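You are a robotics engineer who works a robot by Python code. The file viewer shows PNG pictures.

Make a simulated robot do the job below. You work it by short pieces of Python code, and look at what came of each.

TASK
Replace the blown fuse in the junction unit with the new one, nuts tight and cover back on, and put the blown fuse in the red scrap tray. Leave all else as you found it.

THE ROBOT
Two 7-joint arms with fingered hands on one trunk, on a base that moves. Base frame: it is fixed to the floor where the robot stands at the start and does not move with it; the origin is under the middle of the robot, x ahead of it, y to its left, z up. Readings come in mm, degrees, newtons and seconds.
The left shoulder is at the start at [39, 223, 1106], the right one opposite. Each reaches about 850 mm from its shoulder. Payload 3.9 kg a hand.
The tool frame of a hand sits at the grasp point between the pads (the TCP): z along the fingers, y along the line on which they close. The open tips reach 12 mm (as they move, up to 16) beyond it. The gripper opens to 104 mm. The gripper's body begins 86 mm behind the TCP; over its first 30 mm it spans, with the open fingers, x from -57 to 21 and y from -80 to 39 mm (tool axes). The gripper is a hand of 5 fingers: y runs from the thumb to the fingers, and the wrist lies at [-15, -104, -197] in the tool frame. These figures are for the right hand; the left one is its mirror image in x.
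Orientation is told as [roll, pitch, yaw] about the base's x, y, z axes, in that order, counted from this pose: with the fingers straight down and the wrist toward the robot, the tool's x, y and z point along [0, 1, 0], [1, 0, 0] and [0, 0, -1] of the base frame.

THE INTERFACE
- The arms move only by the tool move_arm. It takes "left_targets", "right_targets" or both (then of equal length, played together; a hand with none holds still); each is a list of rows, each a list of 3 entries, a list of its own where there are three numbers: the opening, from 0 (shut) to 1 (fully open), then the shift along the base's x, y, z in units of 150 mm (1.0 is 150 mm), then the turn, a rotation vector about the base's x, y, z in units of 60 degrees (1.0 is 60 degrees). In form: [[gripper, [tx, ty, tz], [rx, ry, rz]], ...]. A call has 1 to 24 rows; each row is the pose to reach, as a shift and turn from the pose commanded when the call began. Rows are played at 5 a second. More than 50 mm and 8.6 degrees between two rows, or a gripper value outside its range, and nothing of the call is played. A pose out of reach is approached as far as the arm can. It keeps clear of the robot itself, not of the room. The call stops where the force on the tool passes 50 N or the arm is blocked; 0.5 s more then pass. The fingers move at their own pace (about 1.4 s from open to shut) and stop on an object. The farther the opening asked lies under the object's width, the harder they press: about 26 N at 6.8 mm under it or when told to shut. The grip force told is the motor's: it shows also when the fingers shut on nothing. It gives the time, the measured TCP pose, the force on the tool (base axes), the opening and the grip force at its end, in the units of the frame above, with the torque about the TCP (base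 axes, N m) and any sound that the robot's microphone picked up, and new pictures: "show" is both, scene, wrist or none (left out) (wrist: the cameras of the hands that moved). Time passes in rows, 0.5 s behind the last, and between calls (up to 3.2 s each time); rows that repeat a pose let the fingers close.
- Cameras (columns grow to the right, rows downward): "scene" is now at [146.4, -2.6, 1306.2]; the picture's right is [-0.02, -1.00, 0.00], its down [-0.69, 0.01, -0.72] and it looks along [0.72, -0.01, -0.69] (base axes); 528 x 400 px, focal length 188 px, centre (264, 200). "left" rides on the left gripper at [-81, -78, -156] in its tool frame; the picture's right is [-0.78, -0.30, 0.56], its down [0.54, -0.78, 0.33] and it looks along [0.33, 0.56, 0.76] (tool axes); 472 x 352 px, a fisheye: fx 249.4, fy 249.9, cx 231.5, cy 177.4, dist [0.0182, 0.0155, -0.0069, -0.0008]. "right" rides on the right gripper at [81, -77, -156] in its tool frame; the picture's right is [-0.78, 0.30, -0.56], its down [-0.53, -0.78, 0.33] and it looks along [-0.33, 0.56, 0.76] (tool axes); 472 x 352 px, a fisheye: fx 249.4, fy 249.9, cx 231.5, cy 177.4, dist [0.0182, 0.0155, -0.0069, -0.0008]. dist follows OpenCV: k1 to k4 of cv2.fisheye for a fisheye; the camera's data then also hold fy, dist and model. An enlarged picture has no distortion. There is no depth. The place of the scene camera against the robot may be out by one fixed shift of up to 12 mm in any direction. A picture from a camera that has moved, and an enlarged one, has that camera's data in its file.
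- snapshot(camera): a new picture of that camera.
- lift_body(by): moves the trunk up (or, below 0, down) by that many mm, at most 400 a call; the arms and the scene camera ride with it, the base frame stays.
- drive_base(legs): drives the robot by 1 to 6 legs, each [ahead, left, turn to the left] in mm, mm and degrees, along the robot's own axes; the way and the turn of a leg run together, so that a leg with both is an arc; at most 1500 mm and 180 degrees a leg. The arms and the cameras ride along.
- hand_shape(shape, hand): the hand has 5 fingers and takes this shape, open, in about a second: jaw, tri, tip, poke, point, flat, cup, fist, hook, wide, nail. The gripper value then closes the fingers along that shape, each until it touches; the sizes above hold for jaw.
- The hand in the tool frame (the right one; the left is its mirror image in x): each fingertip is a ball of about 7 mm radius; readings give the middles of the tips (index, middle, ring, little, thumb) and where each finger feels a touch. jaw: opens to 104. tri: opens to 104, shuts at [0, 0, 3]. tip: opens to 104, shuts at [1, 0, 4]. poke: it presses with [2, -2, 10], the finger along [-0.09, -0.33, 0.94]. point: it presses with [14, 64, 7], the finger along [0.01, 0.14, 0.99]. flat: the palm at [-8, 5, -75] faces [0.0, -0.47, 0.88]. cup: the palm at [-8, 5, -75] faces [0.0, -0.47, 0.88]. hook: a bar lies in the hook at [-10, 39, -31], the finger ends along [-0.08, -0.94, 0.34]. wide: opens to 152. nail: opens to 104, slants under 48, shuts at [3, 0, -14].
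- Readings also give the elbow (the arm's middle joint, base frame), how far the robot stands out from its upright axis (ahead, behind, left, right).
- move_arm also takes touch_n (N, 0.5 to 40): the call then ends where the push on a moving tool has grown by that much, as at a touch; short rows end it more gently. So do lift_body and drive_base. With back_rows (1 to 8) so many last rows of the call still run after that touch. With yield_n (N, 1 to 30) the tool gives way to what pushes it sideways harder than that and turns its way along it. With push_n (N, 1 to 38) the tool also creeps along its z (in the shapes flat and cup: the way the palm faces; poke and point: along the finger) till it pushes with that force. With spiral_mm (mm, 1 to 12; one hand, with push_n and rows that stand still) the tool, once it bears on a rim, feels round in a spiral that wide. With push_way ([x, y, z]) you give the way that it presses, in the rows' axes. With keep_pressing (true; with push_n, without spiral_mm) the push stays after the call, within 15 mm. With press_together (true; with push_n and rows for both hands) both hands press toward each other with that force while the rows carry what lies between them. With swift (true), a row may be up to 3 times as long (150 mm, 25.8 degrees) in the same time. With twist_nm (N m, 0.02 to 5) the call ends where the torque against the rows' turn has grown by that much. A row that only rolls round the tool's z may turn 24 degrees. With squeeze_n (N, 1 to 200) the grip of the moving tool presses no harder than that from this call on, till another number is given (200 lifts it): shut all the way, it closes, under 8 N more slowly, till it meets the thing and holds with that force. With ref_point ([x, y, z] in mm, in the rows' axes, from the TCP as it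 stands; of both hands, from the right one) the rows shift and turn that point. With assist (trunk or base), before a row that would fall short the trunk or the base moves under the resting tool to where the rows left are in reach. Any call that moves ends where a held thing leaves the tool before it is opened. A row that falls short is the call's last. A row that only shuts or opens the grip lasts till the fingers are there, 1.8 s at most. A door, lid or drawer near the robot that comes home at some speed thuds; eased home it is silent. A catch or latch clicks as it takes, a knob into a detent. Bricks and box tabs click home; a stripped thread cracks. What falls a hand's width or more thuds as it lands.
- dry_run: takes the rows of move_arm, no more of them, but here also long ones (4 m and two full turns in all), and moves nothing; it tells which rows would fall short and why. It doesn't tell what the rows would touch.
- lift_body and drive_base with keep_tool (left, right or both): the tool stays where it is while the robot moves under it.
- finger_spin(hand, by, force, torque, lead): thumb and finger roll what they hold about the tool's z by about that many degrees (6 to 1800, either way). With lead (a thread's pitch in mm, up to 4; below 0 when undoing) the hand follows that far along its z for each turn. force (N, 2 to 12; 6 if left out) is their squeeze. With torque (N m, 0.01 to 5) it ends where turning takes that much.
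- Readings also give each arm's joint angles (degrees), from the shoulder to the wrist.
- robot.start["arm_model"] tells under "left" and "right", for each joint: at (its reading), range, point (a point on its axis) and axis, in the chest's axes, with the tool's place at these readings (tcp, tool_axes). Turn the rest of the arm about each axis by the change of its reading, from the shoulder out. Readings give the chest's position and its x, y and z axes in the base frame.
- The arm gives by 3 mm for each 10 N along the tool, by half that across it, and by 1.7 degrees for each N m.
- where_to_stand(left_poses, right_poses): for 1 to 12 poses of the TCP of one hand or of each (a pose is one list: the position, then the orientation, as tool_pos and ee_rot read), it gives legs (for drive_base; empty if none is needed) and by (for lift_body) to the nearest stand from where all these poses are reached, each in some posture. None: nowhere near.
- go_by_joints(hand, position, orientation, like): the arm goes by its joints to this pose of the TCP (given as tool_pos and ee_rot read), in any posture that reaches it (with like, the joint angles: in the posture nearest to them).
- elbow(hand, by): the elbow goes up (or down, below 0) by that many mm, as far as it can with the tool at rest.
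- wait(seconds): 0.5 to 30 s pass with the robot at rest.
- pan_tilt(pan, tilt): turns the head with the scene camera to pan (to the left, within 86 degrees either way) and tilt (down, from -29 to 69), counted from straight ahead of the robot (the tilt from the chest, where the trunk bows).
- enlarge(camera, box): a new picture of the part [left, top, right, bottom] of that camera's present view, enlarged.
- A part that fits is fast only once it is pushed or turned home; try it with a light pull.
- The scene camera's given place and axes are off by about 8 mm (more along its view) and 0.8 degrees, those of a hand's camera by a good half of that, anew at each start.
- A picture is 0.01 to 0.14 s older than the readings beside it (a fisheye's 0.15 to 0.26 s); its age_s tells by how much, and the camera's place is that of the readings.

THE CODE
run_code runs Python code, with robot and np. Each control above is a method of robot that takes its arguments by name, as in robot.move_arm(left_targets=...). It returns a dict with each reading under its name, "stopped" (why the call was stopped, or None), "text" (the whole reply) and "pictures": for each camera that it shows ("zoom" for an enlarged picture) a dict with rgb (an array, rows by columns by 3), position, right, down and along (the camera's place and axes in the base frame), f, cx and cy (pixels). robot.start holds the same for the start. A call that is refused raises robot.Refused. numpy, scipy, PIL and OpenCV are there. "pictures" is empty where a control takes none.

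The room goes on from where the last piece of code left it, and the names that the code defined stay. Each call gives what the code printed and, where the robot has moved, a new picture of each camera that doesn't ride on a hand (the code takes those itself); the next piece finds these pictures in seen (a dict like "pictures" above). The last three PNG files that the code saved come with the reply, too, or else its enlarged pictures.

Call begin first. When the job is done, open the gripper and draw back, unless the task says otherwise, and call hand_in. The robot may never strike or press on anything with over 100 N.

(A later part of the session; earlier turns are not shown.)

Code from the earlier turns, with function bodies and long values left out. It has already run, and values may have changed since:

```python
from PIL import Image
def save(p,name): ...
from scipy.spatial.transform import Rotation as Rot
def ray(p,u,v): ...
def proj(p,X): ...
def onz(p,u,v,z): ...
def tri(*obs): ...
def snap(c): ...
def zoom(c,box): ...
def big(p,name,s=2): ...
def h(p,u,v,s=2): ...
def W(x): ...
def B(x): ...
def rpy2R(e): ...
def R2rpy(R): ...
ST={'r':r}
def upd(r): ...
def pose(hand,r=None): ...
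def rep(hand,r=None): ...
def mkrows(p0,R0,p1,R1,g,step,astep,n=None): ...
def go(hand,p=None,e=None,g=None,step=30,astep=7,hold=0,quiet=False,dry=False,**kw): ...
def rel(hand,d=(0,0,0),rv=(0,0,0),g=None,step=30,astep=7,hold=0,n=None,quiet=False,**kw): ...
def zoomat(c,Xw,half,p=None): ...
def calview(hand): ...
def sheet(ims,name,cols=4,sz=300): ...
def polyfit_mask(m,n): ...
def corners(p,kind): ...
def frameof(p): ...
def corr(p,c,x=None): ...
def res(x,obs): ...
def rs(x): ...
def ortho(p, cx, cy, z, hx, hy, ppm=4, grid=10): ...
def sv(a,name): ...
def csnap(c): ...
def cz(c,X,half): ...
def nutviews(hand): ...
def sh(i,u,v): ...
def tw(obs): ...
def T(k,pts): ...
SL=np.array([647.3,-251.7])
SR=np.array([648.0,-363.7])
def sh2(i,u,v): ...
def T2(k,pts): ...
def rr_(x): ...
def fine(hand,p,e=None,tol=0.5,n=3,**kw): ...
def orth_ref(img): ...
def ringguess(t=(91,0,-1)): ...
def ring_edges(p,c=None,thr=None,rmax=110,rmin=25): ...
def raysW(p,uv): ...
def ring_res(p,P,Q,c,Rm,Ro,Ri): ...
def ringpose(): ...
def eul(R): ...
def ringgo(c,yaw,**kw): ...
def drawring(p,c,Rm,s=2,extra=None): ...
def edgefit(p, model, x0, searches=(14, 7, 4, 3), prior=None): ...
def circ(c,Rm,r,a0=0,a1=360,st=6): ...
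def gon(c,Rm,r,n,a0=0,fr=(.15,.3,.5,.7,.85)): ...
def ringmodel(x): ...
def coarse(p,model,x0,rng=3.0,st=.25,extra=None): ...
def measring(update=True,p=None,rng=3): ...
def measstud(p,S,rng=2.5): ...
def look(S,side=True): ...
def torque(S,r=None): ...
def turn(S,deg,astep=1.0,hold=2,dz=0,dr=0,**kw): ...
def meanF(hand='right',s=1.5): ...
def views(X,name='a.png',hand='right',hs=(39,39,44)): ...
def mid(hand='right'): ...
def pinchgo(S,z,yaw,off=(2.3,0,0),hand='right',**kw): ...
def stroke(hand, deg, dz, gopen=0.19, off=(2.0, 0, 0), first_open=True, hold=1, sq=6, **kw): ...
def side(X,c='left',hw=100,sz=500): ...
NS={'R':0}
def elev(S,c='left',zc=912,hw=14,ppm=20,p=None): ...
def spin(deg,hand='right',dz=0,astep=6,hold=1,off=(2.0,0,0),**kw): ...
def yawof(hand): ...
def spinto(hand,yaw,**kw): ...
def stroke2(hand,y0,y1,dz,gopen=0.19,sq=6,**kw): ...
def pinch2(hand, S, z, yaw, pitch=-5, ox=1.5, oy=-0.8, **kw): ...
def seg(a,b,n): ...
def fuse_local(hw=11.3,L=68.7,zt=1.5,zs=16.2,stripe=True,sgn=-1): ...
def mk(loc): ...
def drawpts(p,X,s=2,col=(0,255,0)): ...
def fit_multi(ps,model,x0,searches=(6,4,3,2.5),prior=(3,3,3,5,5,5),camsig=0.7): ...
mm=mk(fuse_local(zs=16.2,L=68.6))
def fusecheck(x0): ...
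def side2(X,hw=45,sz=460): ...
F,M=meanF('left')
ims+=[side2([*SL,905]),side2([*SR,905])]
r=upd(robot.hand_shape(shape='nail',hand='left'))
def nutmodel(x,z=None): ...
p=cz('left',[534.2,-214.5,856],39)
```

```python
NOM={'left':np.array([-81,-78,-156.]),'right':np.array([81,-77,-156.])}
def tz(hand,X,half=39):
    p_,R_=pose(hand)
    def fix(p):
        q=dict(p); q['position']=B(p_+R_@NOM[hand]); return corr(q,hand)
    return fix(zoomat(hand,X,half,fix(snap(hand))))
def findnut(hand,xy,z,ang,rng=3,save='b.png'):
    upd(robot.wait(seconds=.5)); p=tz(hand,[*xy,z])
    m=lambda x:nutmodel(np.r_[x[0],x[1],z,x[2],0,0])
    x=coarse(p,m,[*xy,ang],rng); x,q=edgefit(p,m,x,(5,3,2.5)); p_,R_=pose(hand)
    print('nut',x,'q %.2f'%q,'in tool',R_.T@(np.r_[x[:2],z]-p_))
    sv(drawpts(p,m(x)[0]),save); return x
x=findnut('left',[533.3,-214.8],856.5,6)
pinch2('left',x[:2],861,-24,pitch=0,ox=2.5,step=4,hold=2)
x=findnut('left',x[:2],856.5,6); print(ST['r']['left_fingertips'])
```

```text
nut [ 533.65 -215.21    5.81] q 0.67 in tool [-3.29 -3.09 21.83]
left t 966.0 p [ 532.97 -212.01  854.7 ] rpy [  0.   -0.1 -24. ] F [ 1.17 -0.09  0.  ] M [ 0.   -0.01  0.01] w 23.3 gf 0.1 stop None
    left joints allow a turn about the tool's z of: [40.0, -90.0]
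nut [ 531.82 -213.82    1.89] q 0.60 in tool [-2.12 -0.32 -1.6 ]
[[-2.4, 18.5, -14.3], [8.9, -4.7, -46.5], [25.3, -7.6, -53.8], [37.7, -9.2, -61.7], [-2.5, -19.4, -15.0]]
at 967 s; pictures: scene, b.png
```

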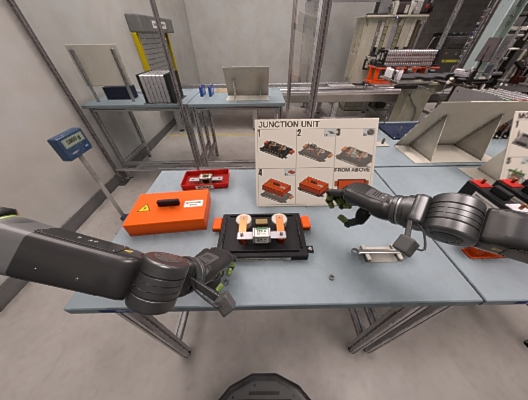

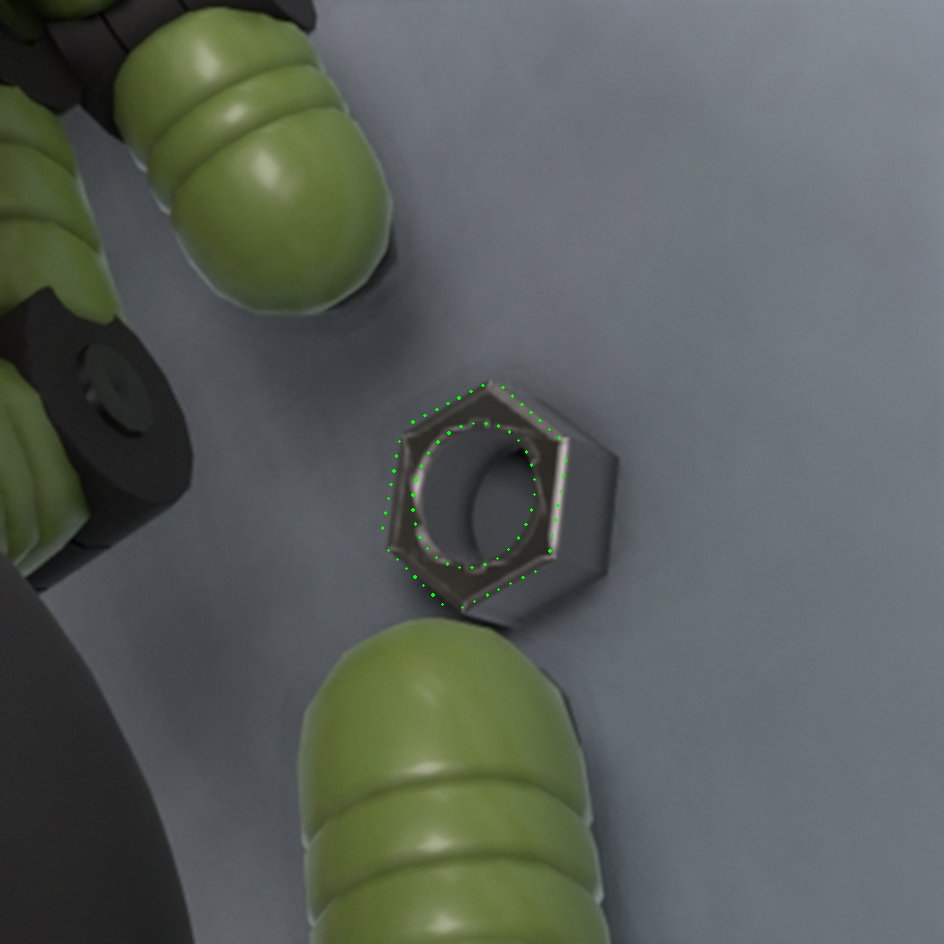

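```python
rel('left',[0,0,-14],step=1.2,touch_n=2.5)
rel('left',g=0.22,hold=4,push_n=3)
rel('left',g=0.0,hold=4,push_n=3,squeeze_n=5); print(ST['r']['left_fingertips'])
a=tz('left',[*x[:2],856])
rel('left',[0,0,16],step=8,hold=2); print(ST['r']['left_fingertips'])
upd(robot.wait(seconds=.5)); p_,R_=pose('left'); b=tz('left',p_+[0,0,10]); c=side2(p_+[0,0,10],sz=472)
sv(np.hstack([a['rgb'],b['rgb'],c]),'a.png')
```

```text
left t 969.7 p [ 533.17 -213.52  843.2 ] rpy [  0.   -0.1 -24. ] F [-0.07 -0.41  0.8 ] M [-0.02 -0.05 -0.01] w 23.5 gf 0.1 stop stopped in row 12 (left hand): the force on the tool changed by as much as was asked; the commanded pose now lies on the row's line, as far along as the tool got
    left_touch: [[-5.7, 14.1, -6.6], -, -, -, -]
    left joints allow a turn about the tool's z of: [40.0, -90.0]
    stopped in row 12 (left hand): the force on the tool changed by as much as was asked; the commanded pose now lies on the row's line, as far along as the tool got
left t 970.9 p [ 533.57 -213.6   843.3 ] rpy [ -0.   -0.2 -24. ] F [ 0.46 -0.21  4.1 ] M [-0.07 -0.04  0.  ] w 23.0 gf 0.0 stop None
    left_touch: [[-6.0, 14.5, -7.2], -, -, -, -]
    left joints allow a turn about the tool's z of: [40.0, -90.0]
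left t 972.8 p [ 534.56 -212.4   841.7 ] rpy [ -0.   -0.2 -24. ] F [1.36 0.59 4.4 ] M [-0.05 -0.02  0.03] w 9.6 gf 5.6 stop None
    left_touch: [[-2.7, 8.6, -10.1], -, -, -, [-2.0, -8.0, -11.9]]
    left joints allow a turn about the tool's z of: [40.0, -90.0]
[[-2.5, 11.7, -13.3], [8.9, -4.2, -55.7], [24.7, -7.1, -63.2], [36.8, -5.9, -68.4], [-3.2, -13.2, -15.1]]
left t 973.7 p [ 532.61 -211.85  857.  ] rpy [  0.1   0.  -24. ] F [ 0.12 -0.71 -0.1 ] M [-0.02 -0.01 -0.01] w 8.2 gf 5.3 stop None
    left_touch: [[-1.5, 5.5, -11.0], -, -, -, [-1.7, -7.8, -12.1]]
    left joints allow a turn about the tool's z of: [40.0, -90.0]
[[-4.0, 10.0, -12.6], [9.4, -2.4, -56.5], [24.8, -5.3, -63.8], [36.8, -5.9, -68.4], [-3.2, -13.2, -15.1]]
at 974 s; pictures: scene, a.png
```

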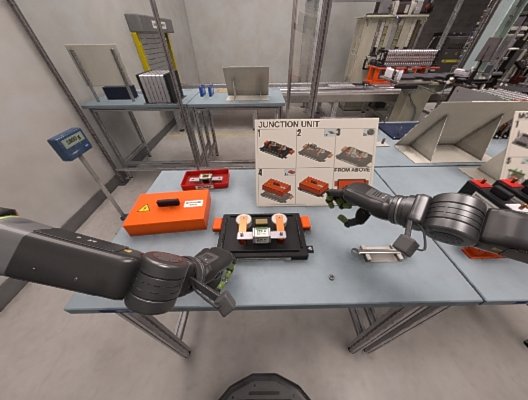

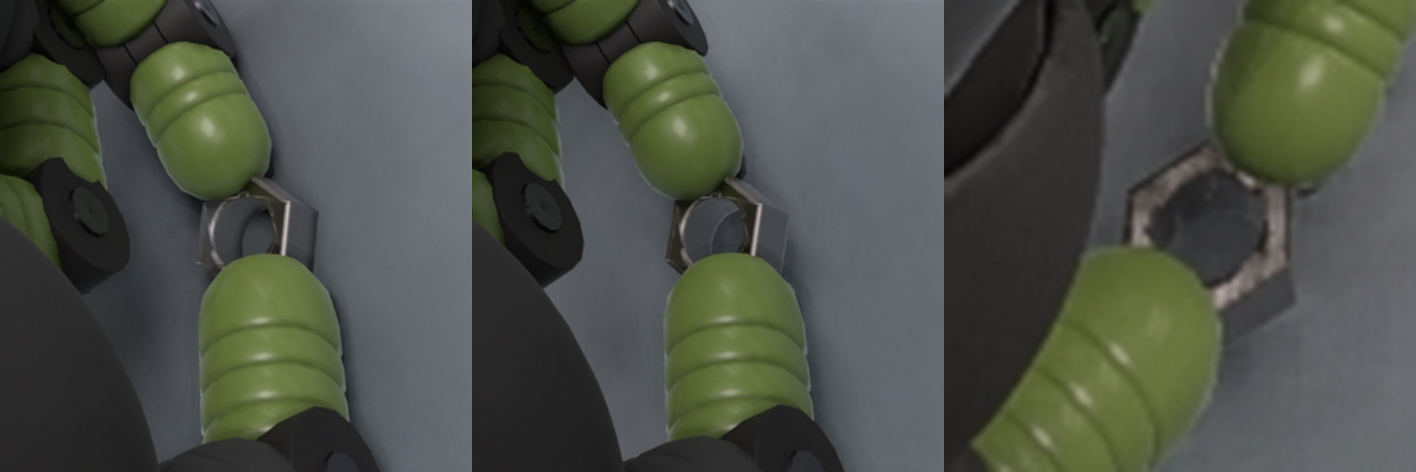

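```python
NT={'left':np.array([-2,-1.2,-8.])}
def nutgo(hand,S,zb,yaw,pitch=0,roll=0,**kw):
    R=rpy2R([roll,pitch,yaw]); return go(hand,np.r_[S,zb]-R@NT[hand],R,**kw)
rel('left',[0,0,72],step=8,quiet=True)
nutgo('left',SL,936,-24,step=10,quiet=True)
nutgo('left',SL,919,-24,step=3,hold=2)
upd(robot.wait(seconds=.5))
a=tz('left',[*SL,918]); e=elev(SL,'right',zc=918); c=side2([*SL,918],sz=560)
sv(np.hstack([e,c]),'b.png'); big(a,'a.png')
```

```text
left t 981.2 p [ 649.56 -248.08  911.6 ] rpy [  0.   0. -24.] F [ 0.11  0.5  -1.3 ] M [ 0.   -0.02  0.02] w 9.0 gf 5.1 stop None
    left_touch: [[-2.2, 5.8, -9.9], -, -, -, [-3.2, -8.7, -12.0]]
    left joints allow a turn about the tool's z of: [30.0, -130.0]
at 982 s; pictures: scene, b.png, a.png
```

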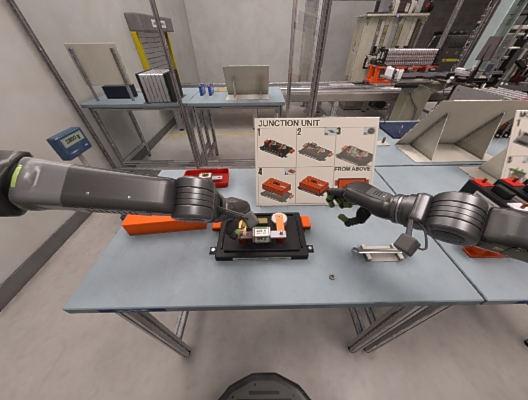

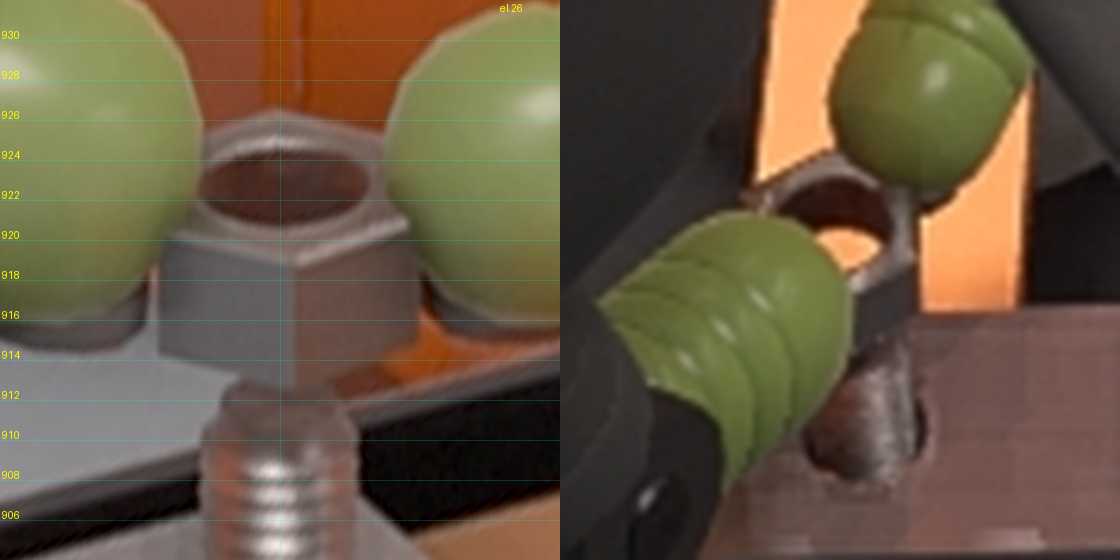

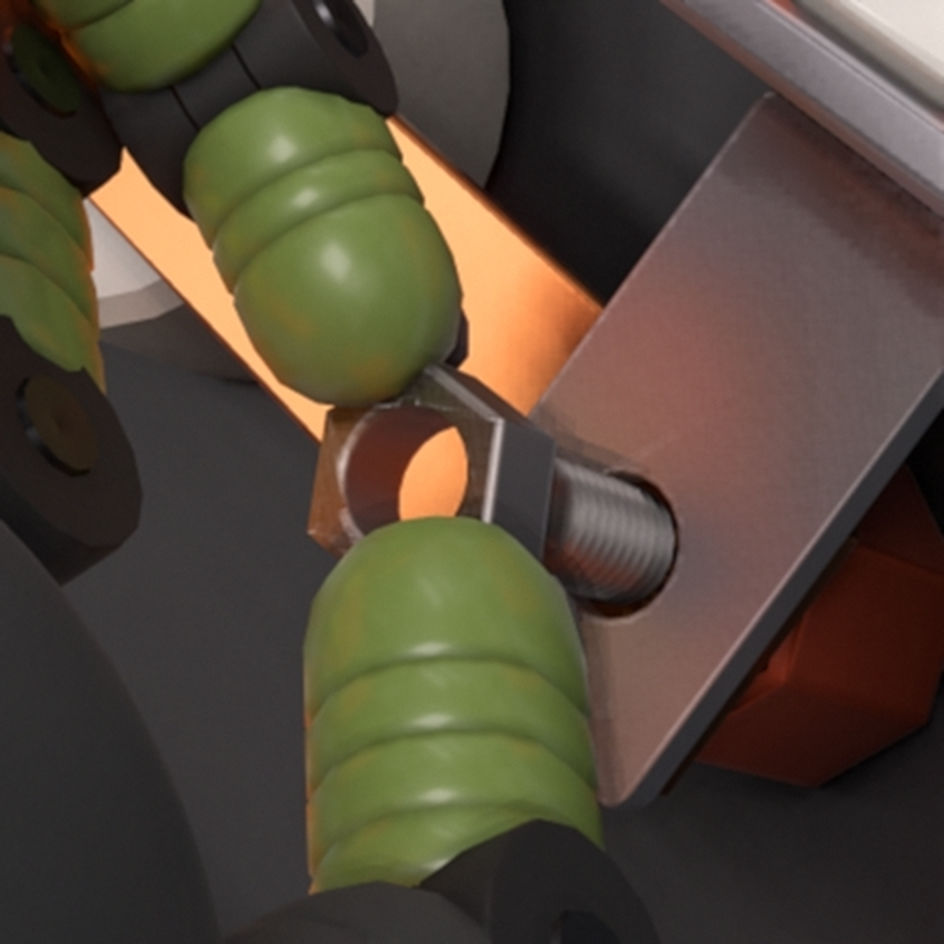

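```python
rel('left',[-0.3,0.2,-7],step=0.8,touch_n=2.5)
ims=[elev(SL,'right')]
if not ST['r']['stopped']:
    rel('left',[0,0,-7],step=0.7,touch_n=2.5)
ims.append(elev(SL,'right')); sv(np.hstack(ims),'a.png')
```

```text
left t 983.8 p [ 649.54 -247.64  906.1 ] rpy [  0.   0. -24.] F [ 0.16  0.36 -0.4 ] M [-0.   -0.01  0.02] w 9.1 gf 5.3 stop None
    left_touch: [[-1.7, 4.9, -9.9], -, -, -, [-2.1, -8.8, -11.8]]
    left joints allow a turn about the tool's z of: [30.0, -130.0]
left t 985.6 p [ 649.98 -248.6   903.5 ] rpy [  0.   0. -24.] F [ 0.54 -0.02  1.3 ] M [-0.02 -0.    0.  ] w 9.0 gf 5.3 stop stopped in row 6 (left hand): the force on the tool changed by as much as was asked; the commanded pose now lies on the row's line, as far along as the tool got
    left_touch: [[-1.3, 4.8, -9.1], -, -, -, [-2.6, -8.4, -9.1]]
    left joints allow a turn about the tool's z of: [30.0, -130.0]
    stopped in row 6 (left hand): the force on the tool changed by as much as was asked; the commanded pose now lies on the row's line, as far along as the tool got
at 986 s; pictures: scene, a.png
```

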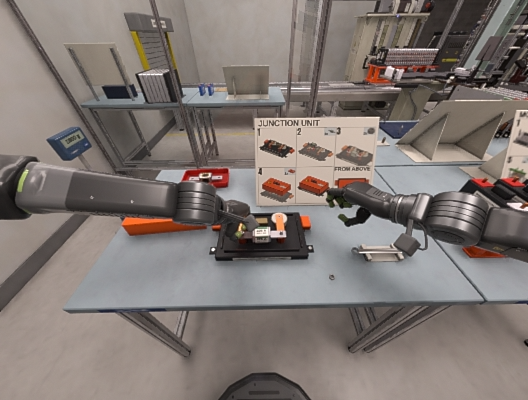

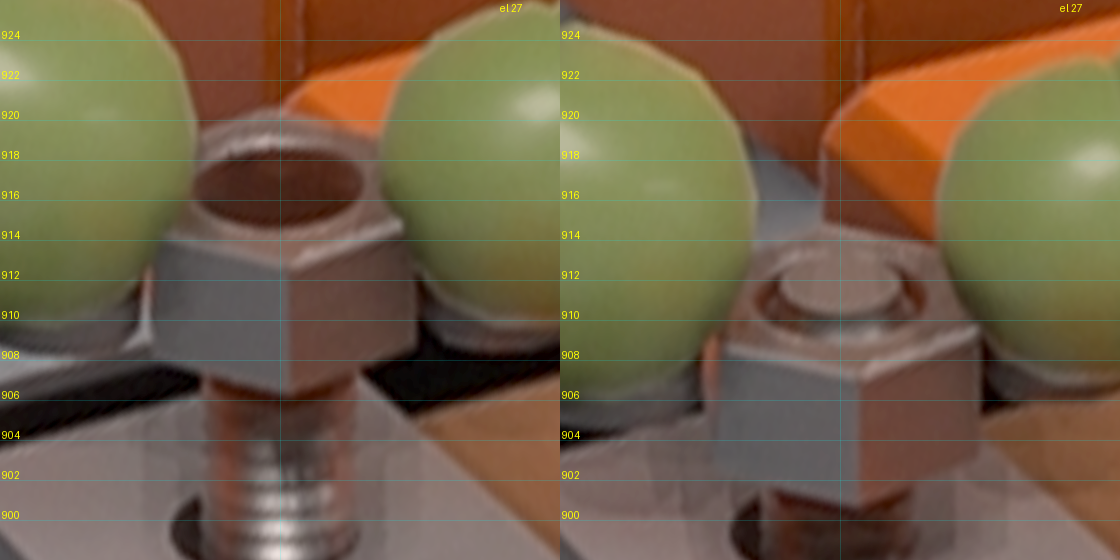

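```python
spinto('left',-36,dz=-0.8)
rel('left',g=0.19,hold=1,quiet=True)
rel('left',[0,0,-1.8],step=1,hold=1)
NS['Lon']=0; ims=[elev(SL,'right')]
for i in range(12):
    r=stroke2('left',24,-36,-0.17); NS['Lon']+=1
    if r['stopped']: break
    if i%6==5: ims.append(elev(SL,'right'))
sv(np.hstack(ims),'a.png'); print(NS)
```

```text
left t 988.9 p [ 649.57 -248.31  899.3 ] rpy [  0.   -0.3 -36. ] F [-0.41  0.07  0.  ] M [-0.01 -0.02  0.01] w 20.6 gf 0.0 stop None
    left joints allow a turn about the tool's z of: [20.0, -140.0]
p [ 648.29 -249.92  900.8 ] yaw -36.0 F [-0.17 -0.14  1.6 ] Mz 0.05 w 8.5 [-4.3, 9.6, -13.6] [-2.4, -13.9, -14.5] [[-4.2, 5.4, -10.4], [-2.0, -8.2, -9.3]] []
p [ 648.71 -249.23  898.6 ] yaw -35.9 F [-0.62 -3.56 -0.1 ] Mz 0.0 w 7.8 [-4.2, 9.7, -12.5] [-3.0, -14.7, -14.6] [[-3.9, 4.6, -11.9], [-2.5, -7.3, -12.0]] []
p [ 649.   -249.81  899.4 ] yaw -35.7 F [ 0.4  -2.27  1.1 ] Mz 0.01 w 7.6 [-3.6, 10.0, -13.3] [-2.6, -14.3, -15.0] [[-4.4, 4.4, -10.7], [-1.8, -8.6, -11.5]] []
p [ 649.1  -248.86  898.9 ] yaw -35.9 F [ 0.54 -2.22 -0.7 ] Mz 0.05 w 7.6 [-3.8, 10.7, -13.2] [-3.2, -14.1, -14.8] [[-3.0, 5.2, -11.9], [-2.1, -8.0, -13.2]] []
p [ 649.35 -248.54  899.8 ] yaw -36.1 F [-0.1  -1.93  1.  ] Mz 0.01 w 7.9 [-3.3, 10.0, -12.2] [-2.6, -13.2, -14.5] [[-4.0, 4.5, -11.5], [-1.2, -7.9, -10.0]] []
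p [ 649.83 -248.21  898.8 ] yaw -36.0 F [ 0.59 -1.36  1.1 ] Mz -0.01 w 8.2 [-3.7, 10.7, -14.4] [-3.4, -12.7, -16.0] [[-3.9, 5.1, -11.1], [-1.1, -7.9, -10.8]] []
p [ 649.65 -249.33  898.8 ] yaw -36.1 F [ 1.75 -3.42  0.8 ] Mz 0.03 w 7.3 [-2.8, 9.9, -13.4] [-2.6, -13.6, -14.9] [[-3.1, 5.1, -12.9], [-2.2, -8.4, -12.8]] []
p [ 648.72 -249.46  900.1 ] yaw -36.0 F [ 2.05 -2.02  2.1 ] Mz 0.01 w 8.5 [-3.3, 11.1, -12.5] [-2.9, -12.9, -16.2] [[-3.9, 6.4, -11.0], [-1.0, -7.8, -11.0]] []
p [ 648.82 -248.51  898.5 ] yaw -36.3 F [ 0.87 -1.71  1.9 ] Mz 0.02 w 7.8 [-2.8, 11.0, -13.0] [-2.3, -13.0, -15.4] [[-4.5, 5.5, -10.5], [-2.1, -7.5, -11.1]] []
p [ 648.85 -250.39  897.7 ] yaw -36.3 F [ 0.37 -2.58 -0.5 ] Mz -0.02 w 8.7 [-2.8, 10.9, -13.7] [-2.9, -13.1, -14.8] [[-3.8, 6.2, -11.5], [-1.0, -7.6, -10.8]] []
p [ 648.53 -249.15  898.  ] yaw -35.9 F [ 3.22 -3.32  1.  ] Mz 0.05 w 9.0 [-3.5, 11.3, -13.8] [-3.0, -12.9, -16.1] [[-5.7, 6.0, -11.3], [-1.9, -6.8, -11.3]] []
p [ 648.56 -248.84  898.2 ] yaw -36.1 F [ 2.02 -3.55  0.2 ] Mz -0.01 w 7.8 [-2.8, 9.9, -12.4] [-2.8, -12.4, -15.6] [[-3.7, 6.1, -12.3], [-1.9, -8.6, -11.8]] []
{'R': 35, 'L': 26, 'Lon': 12}
at 1076 s; pictures: scene, a.png
```

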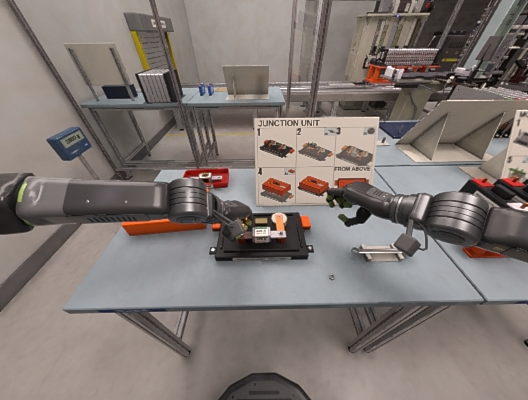

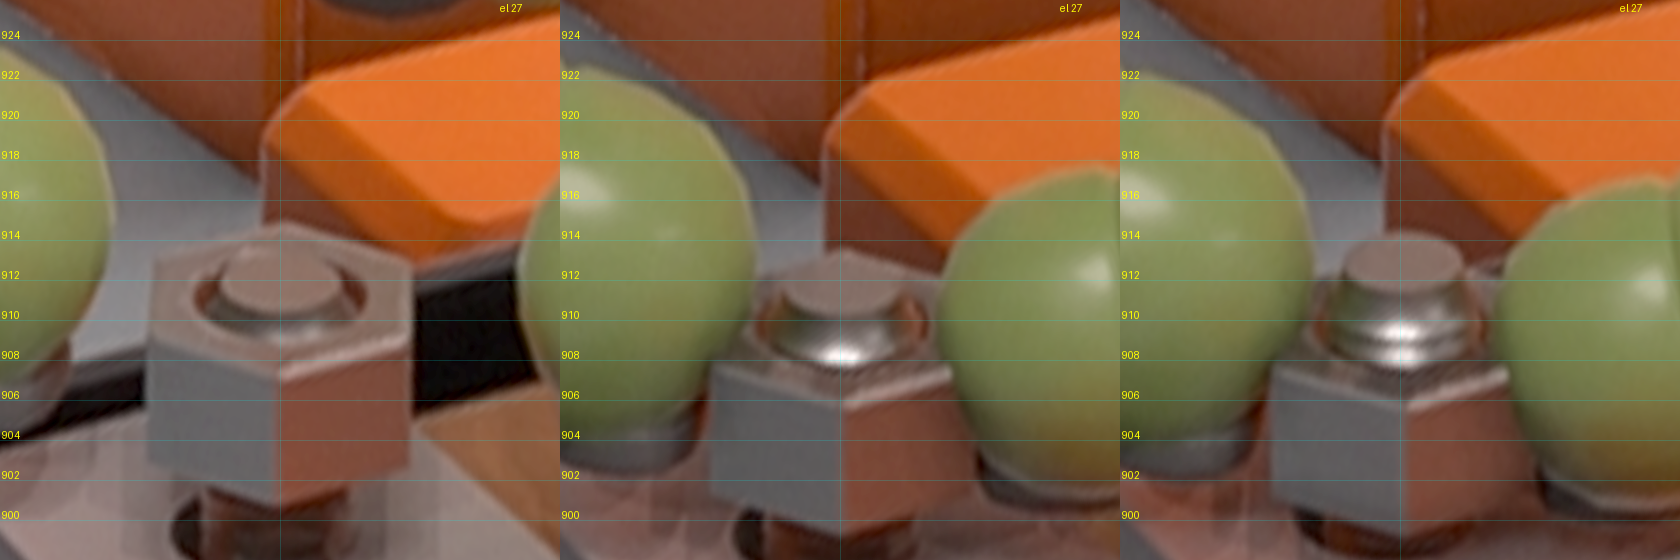

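```python
rel('left',[0.4,-0.7,0.3],hold=1,quiet=True)
ims=[]
for i in range(13):
    r=stroke2('left',24,-36,0,sq=6 if i<9 else 9,hold=3); NS['Lon']+=1
    if r['stopped']: break
    if i>=7: ims.append(elev(SL,'right',zc=908))
sheet(ims,'a.png',3,500); print(NS)
```

```text
p [ 649.81 -249.95  898.8 ] yaw -35.8 F [ 0.38 -2.8   1.9 ] Mz 0.02 w 8.2 [-4.0, 10.4, -14.4] [-3.1, -14.5, -15.4] [[-3.5, 4.5, -9.2], [-0.8, -8.1, -9.3]] []
p [ 648.98 -249.36  898.1 ] yaw -35.9 F [ 1.23 -1.65  3.5 ] Mz 0.01 w 7.5 [-4.0, 10.2, -12.3] [-2.4, -13.9, -15.5] [[-4.0, 5.3, -9.6], [-1.2, -8.1, -8.9]] []
p [ 649.24 -251.23  897.8 ] yaw -36.1 F [ 0.2  -2.72  0.9 ] Mz 0.03 w 8.1 [-3.8, 10.2, -13.0] [-2.7, -13.5, -14.9] [[-4.9, 5.4, -9.6], [-1.0, -8.3, -10.0]] []
p [ 648.31 -250.37  898.4 ] yaw -35.9 F [ 1.37 -1.83  1.6 ] Mz -0.01 w 8.1 [-2.7, 9.8, -14.0] [-3.1, -14.1, -15.2] [[-2.1, 5.1, -9.4], [-0.9, -8.4, -9.6]] []
p [ 648.64 -249.64  897.6 ] yaw -36.0 F [ 0.31 -2.23  2.3 ] Mz 0.01 w 7.7 [-3.4, 9.7, -13.2] [-2.8, -14.0, -15.9] [[-3.4, 4.2, -9.2], [-0.7, -7.5, -9.7]] []
p [ 648.69 -249.77  898.3 ] yaw -36.0 F [-0.54  0.02  0.6 ] Mz 0.0 w 7.8 [-3.9, 10.1, -12.4] [-2.8, -13.9, -15.4] [[-3.5, 4.9, -8.6], [-1.1, -8.0, -9.3]] []
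p [ 648.32 -250.59  898.9 ] yaw -36.0 F [ 0.59 -2.57  2.8 ] Mz 0.01 w 8.3 [-3.5, 10.6, -13.7] [-2.9, -13.9, -14.6] [[-3.5, 5.0, -8.5], [-1.0, -8.1, -8.7]] []
p [ 649.94 -249.68  898.5 ] yaw -36.0 F [ 0.54 -2.44  0.6 ] Mz 0.01 w 7.3 [-4.4, 10.6, -12.8] [-2.7, -14.7, -15.2] [[-3.5, 4.8, -9.6], [-0.8, -7.4, -9.3]] []
p [ 648.32 -250.59  897.9 ] yaw -36.1 F [ 1.02 -2.11  2.6 ] Mz 0.0 w 8.0 [-3.8, 10.2, -13.1] [-2.3, -13.2, -15.0] [[-2.4, 5.2, -9.3], [0.1, -8.1, -7.6]] []
p [ 649.58 -249.74  899.1 ] yaw -36.0 F [ 3.22 -2.11  2.1 ] Mz 0.04 w 6.3 [-4.7, 9.8, -13.3] [-2.6, -14.1, -15.0] [[-4.4, 5.3, -8.5], [-1.5, -8.2, -9.1]] []
p [ 649.09 -249.85  898.9 ] yaw -35.9 F [ 2.15 -2.29  0.6 ] Mz 0.02 w 7.3 [-3.0, 10.1, -12.8] [-2.6, -13.5, -15.2] [[-0.4, 4.8, -8.7], [0.2, -8.9, -7.6]] []
p [ 647.7  -249.77  898.7 ] yaw -36.0 F [ 1.17 -2.5   2.6 ] Mz 0.02 w 7.4 [-2.4, 9.9, -12.9] [-3.3, -13.0, -15.2] [[-3.8, 5.9, -8.2], [-0.4, -8.1, -7.4]] []
p [ 649.8  -249.73  899.  ] yaw -36.4 F [4.87 0.1  1.7 ] Mz 0.01 w 7.1 [-2.6, 9.7, -13.3] [-3.2, -12.9, -15.3] [[-1.9, 5.6, -7.8], [-6.4, -8.8, -6.9]] []
{'R': 35, 'L': 26, 'Lon': 25}
at 1176 s; pictures: scene, a.png
```

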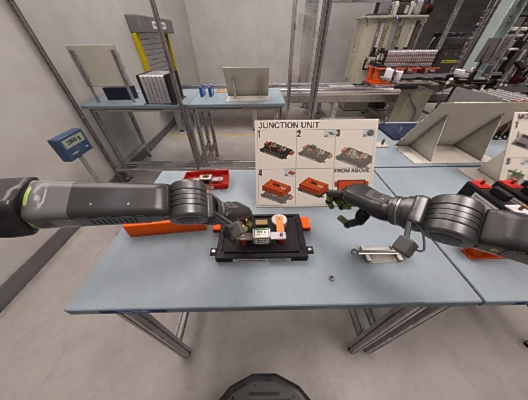

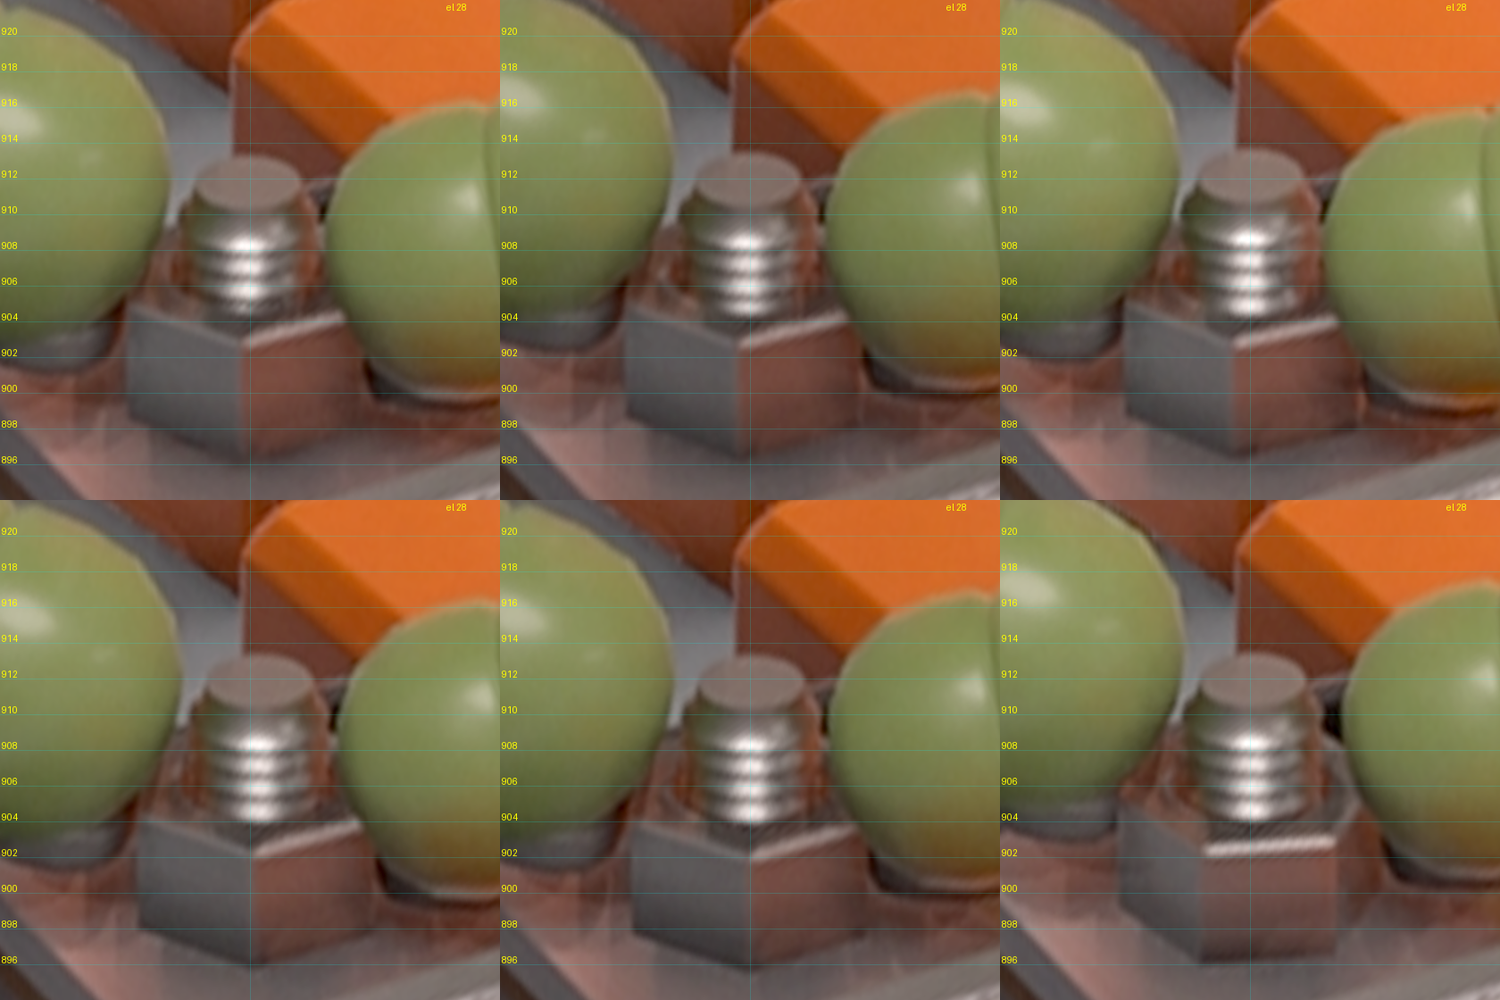

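```python
rel('left',g=0.22,hold=1,quiet=True)
rel('left',[0,0,50],step=8,quiet=True)
go('left',[650,-170,980],[0,-10,-36],step=20,quiet=True)
go('left',[660,-115,975],[0,-30,-40],step=20,quiet=True)
go('right',[560,-490,960],[0,0,18],g=0.22,step=15,astep=5,quiet=True)
pinch2('right',[545.5,-489.5],885,18,pitch=0,ox=2.5,step=12)
x=findnut('right',[545.5,-489.5],856.5,-12)
pinch2('right',x[:2],861,18,pitch=0,ox=2.5,step=4,hold=2)
x=findnut('right',x[:2],856.5,-12); print(ST['r']['right_fingertips'],ST['r']['right_shape'])
```

```text
right t 1188.4 p [ 545.71 -489.98  877.8 ] rpy [-0.  -0.1 18.2] F [-0.31 -0.19 -0.1 ] M [-0.01  0.05 -0.02] w 23.4 gf 0.1 stop None
    right joints allow a turn about the tool's z of: [310.0, -30.0]
nut [ 546.05 -490.97  -11.89] q 0.92 in tool [-1.18  0.12 21.4 ]
right t 1190.6 p [ 548.29 -492.79  855.3 ] rpy [-0.1  0.  17.5] F [ 0.37 -0.39  0.9 ] M [ 0.02  0.01 -0.04] w 23.4 gf 0.1 stop None
    right joints allow a turn about the tool's z of: [310.0, -40.0]
nut [ 547.04 -489.05  -11.48] q 0.83 in tool [ 3.94 -0.06 -1.11]
[[3.5, 19.3, -14.0], [-9.1, -2.8, -47.4], [-25.4, -6.8, -55.0], [-35.8, -7.5, -61.7], [1.6, -20.1, -15.3]] nail
at 1191 s; pictures: scene, b.png
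```

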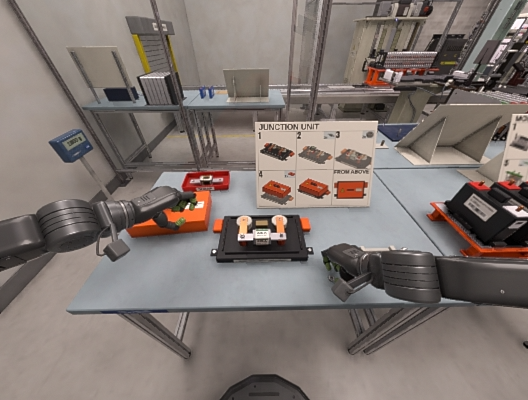

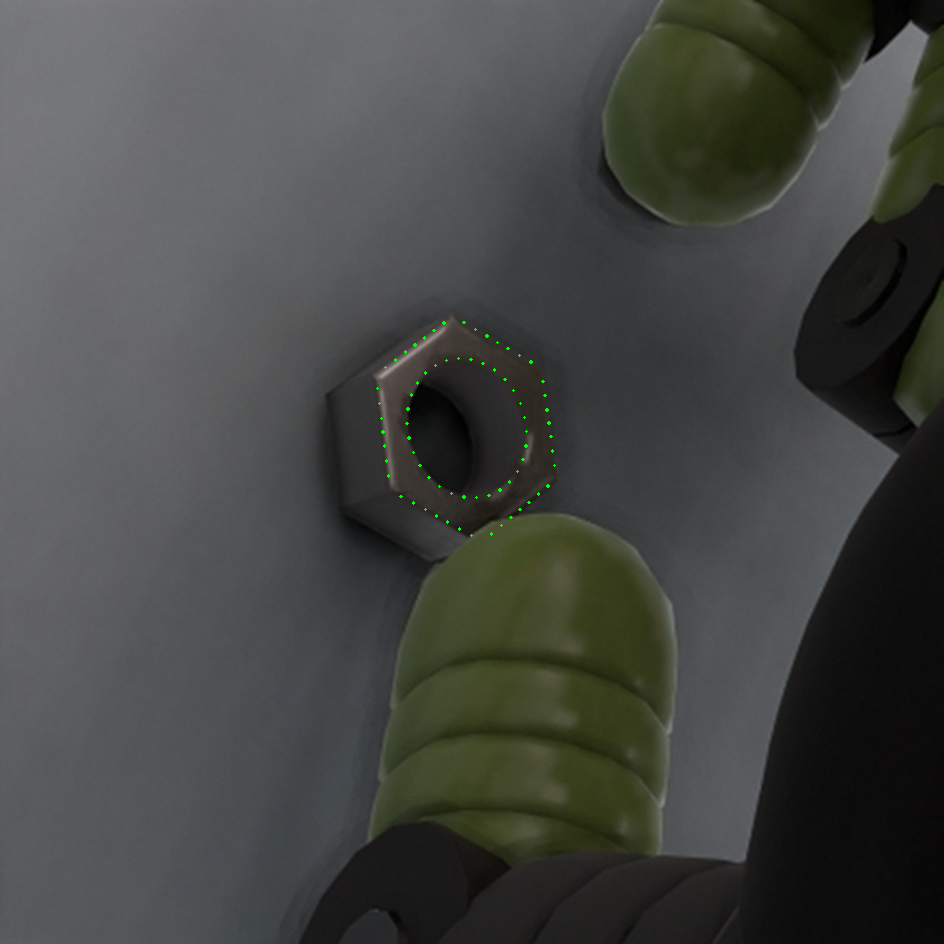

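```python
p_,R_=pose('right'); rel('right',R_@np.array([1.7,0.5,0])+[0,0,-3],step=2,quiet=True)
rel('right',[0,0,-13],step=1.2,touch_n=2.5)
p_,R_=pose('right')
x=findnut('right',(p_+R_@[2.3,-.5,0])[:2],p_[2]+13.3,-12)
```

```text
right t 1194.6 p [ 546.88 -490.07  843.  ] rpy [-0.1  0.  17.4] F [-0.77  0.24  1.7 ] M [ 0.03 -0.03  0.01] w 23.7 gf 0.1 stop stopped in row 11 (right hand): the force on the tool changed by as much as was asked; the commanded pose now lies on the row's line, as far along as the tool got
    right_touch: [[5.4, 14.1, -7.6], -, -, -, -]
    right joints allow a turn about the tool's z of: [310.0, -40.0]
    stopped in row 11 (right hand): the force on the tool changed by as much as was asked; the commanded pose now lies on the row's line, as far along as the tool got
nut [ 546.22 -488.46  -11.12] q 0.68 in tool [  1.84   0.01 -13.01]
at 1195 s; pictures: scene, b.png
```

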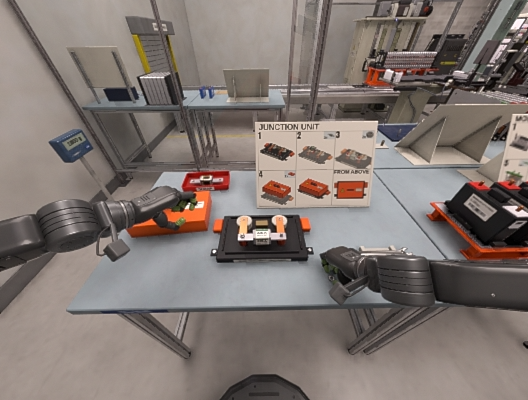

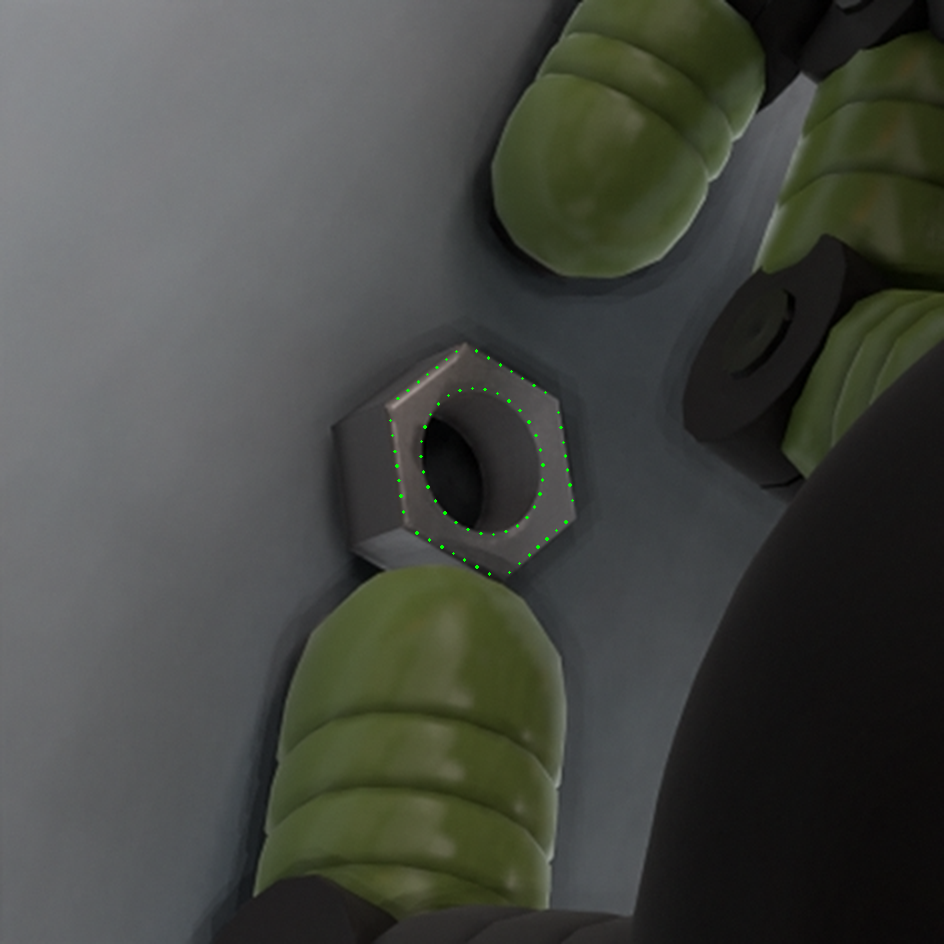

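```python
rel('right',g=0.22,hold=4,push_n=3)
rel('right',g=0.0,hold=4,push_n=3,squeeze_n=5); print(ST['r']['right_fingertips'])
a=tz('right',[*x[:2],856])
rel('right',[0,0,16],step=8,hold=2); print(ST['r']['right_fingertips'])
upd(robot.wait(seconds=.5)); p_,R_=pose('right'); b=tz('right',p_+[0,0,10]); c=side2(p_+[0,0,10],sz=472)
sv(np.hstack([a['rgb'],b['rgb'],c]),'a.png')
```

```text
right t 1196.3 p [ 547.07 -490.37  843.  ] rpy [-0.1 -0.1 17.5] F [ 0.6  -0.38  1.9 ] M [ 0.05 -0.06 -0.03] w 23.4 gf 0.0 stop None
    right_touch: [[6.4, 13.8, -7.5], -, -, -, -]
    right joints allow a turn about the tool's z of: [310.0, -40.0]
right t 1198.5 p [ 546.88 -490.07  843.  ] rpy [-0.1  0.1 17.6] F [-0.51  0.34  1.8 ] M [ 0.02 -0.03  0.02] w 8.6 gf 4.6 stop None
    right_touch: [[2.6, 7.7, -10.0], -, -, -, [2.3, -8.3, -13.3]]
    right joints allow a turn about the tool's z of: [310.0, -40.0]
[[3.0, 10.0, -14.1], [-8.9, -2.9, -57.0], [-25.5, -6.0, -63.3], [-37.0, -5.9, -69.6], [2.8, -15.2, -14.5]]
right t 1199.5 p [ 548.66 -493.18  856.5 ] rpy [ 0.   0.  17.5] F [ 0.08  0.18 -0.1 ] M [ 0.02  0.   -0.03] w 8.4 gf 5.2 stop None
    right_touch: [[2.1, 4.3, -11.0], -, -, -, [3.2, -8.3, -12.1]]
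    right joints allow a turn about the tool's z of: [310.0, -40.0]
[[3.9, 9.5, -13.4], [-8.9, -2.9, -57.0], [-24.0, -5.3, -64.2], [-37.0, -5.9, -69.6], [3.1, -13.3, -15.9]]
at 1200 s; pictures: scene, a.png
```

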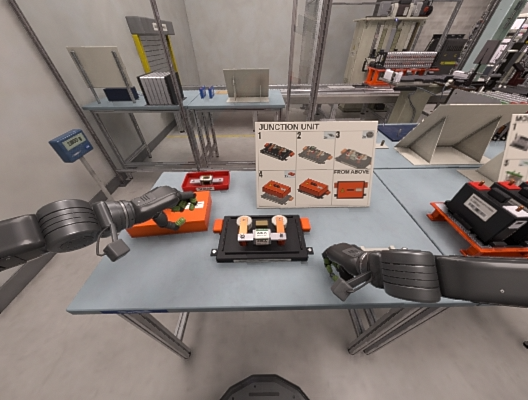

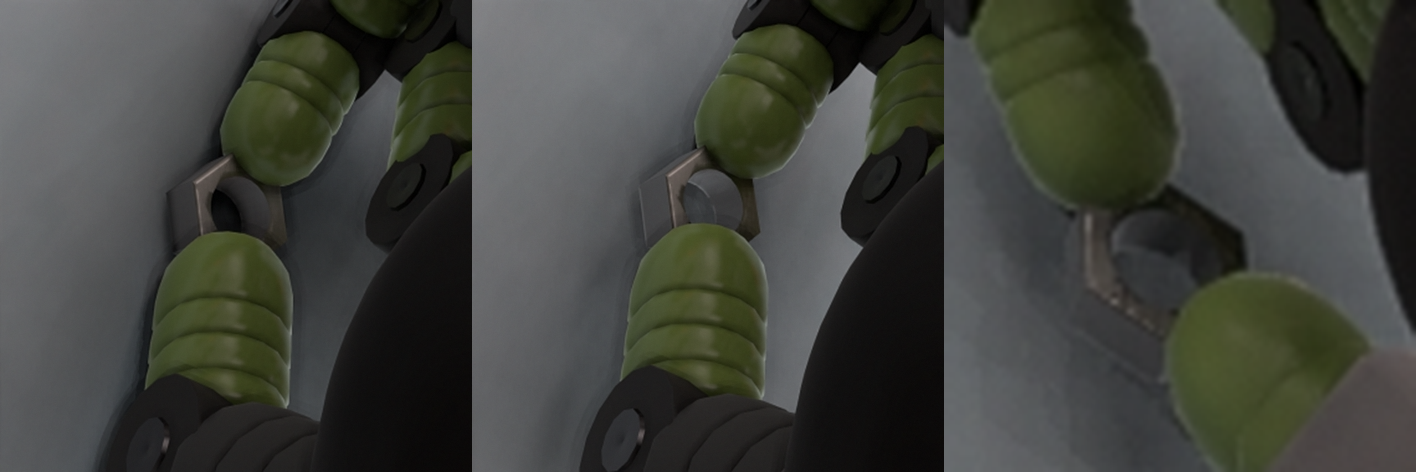

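```python
NT['right']=np.array([2.4,-1.8,-8.])
rel('right',[0,0,72],step=8,quiet=True)
nutgo('right',SR,936,24,step=10,quiet=True)
nutgo('right',SR,918.5,24,step=3,hold=2)
upd(robot.wait(seconds=.5))
a=tz('right',[*SR,918]); e=elev(SR,'left',zc=918); c=side2([*SR,918],sz=560)
sv(np.hstack([e,c]),'b.png'); big(a,'a.png')
```

```text
right t 1207.5 p [ 651.82 -365.3   928.1 ] rpy [-0.2  0.  24.2] F [ 0.37 -0.39 -0.4 ] M [-0.02  0.02  0.01] w 0.2 gf 3.7 stop stopped in row 2 (right hand): the held thing left the tool; the commanded pose is now the measured one
    right joints allow a turn about the tool's z of: [330.0, -30.0]
    stopped in row 2 (right hand): the held thing left the tool; the commanded pose is now the measured one
at 1208 s; pictures: scene, b.png, a.png
```

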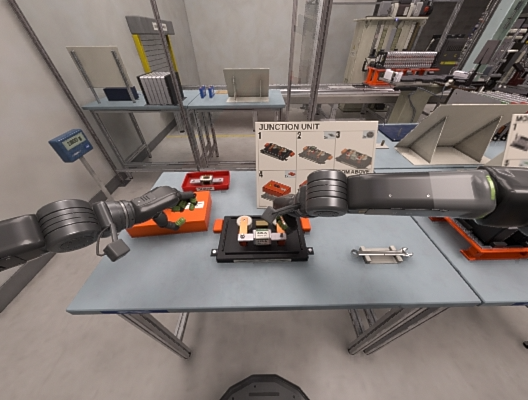

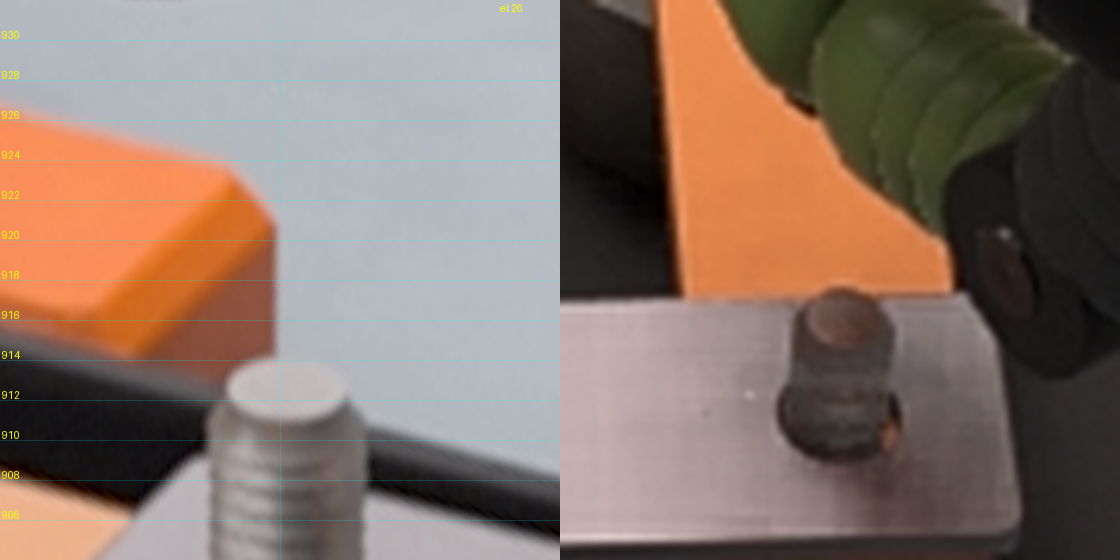

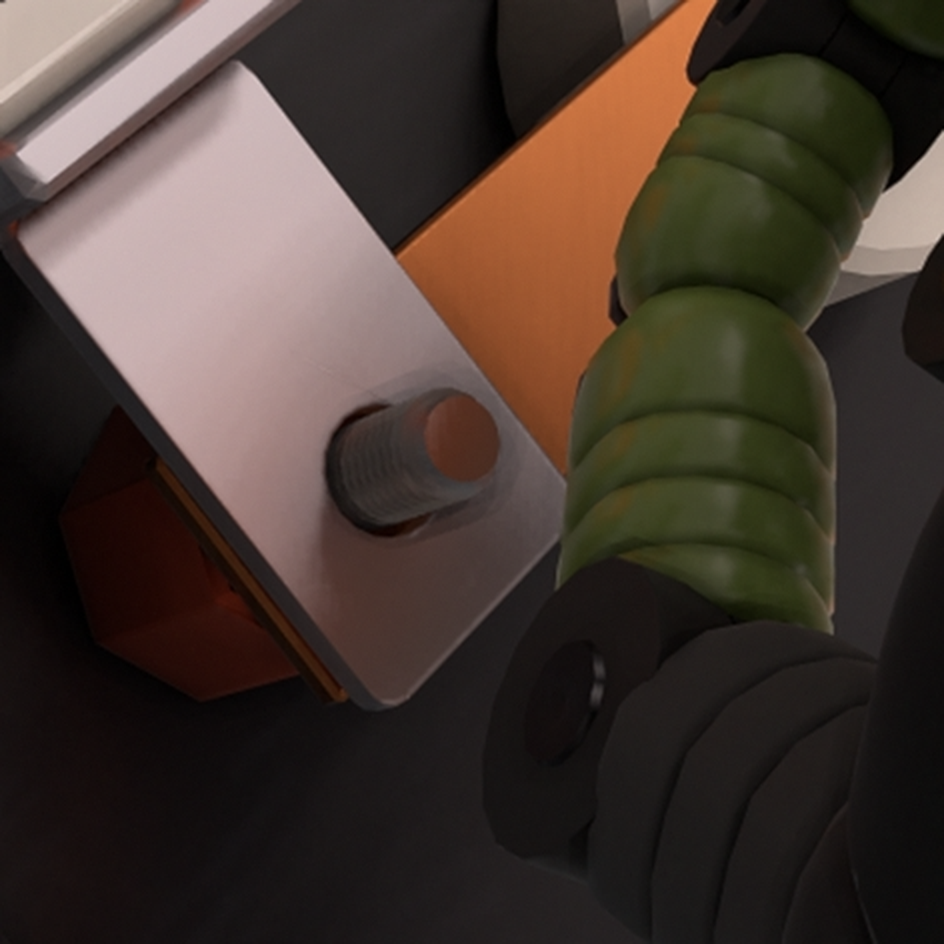

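```python
rel('right',[0,0,60],step=15,quiet=True)
go('right',[640,-480,1010],[0,10,15],step=20,quiet=True)
upd(robot.wait(seconds=1))
big(cz('scene',[660,-330,870],75),'a.png'); big(cz('right',[660,-370,870],110),'b.png'); big(csnap('scene'),'c.png')
```

```text
at 1213 s; pictures: scene, a.png, b.png, c.png
```

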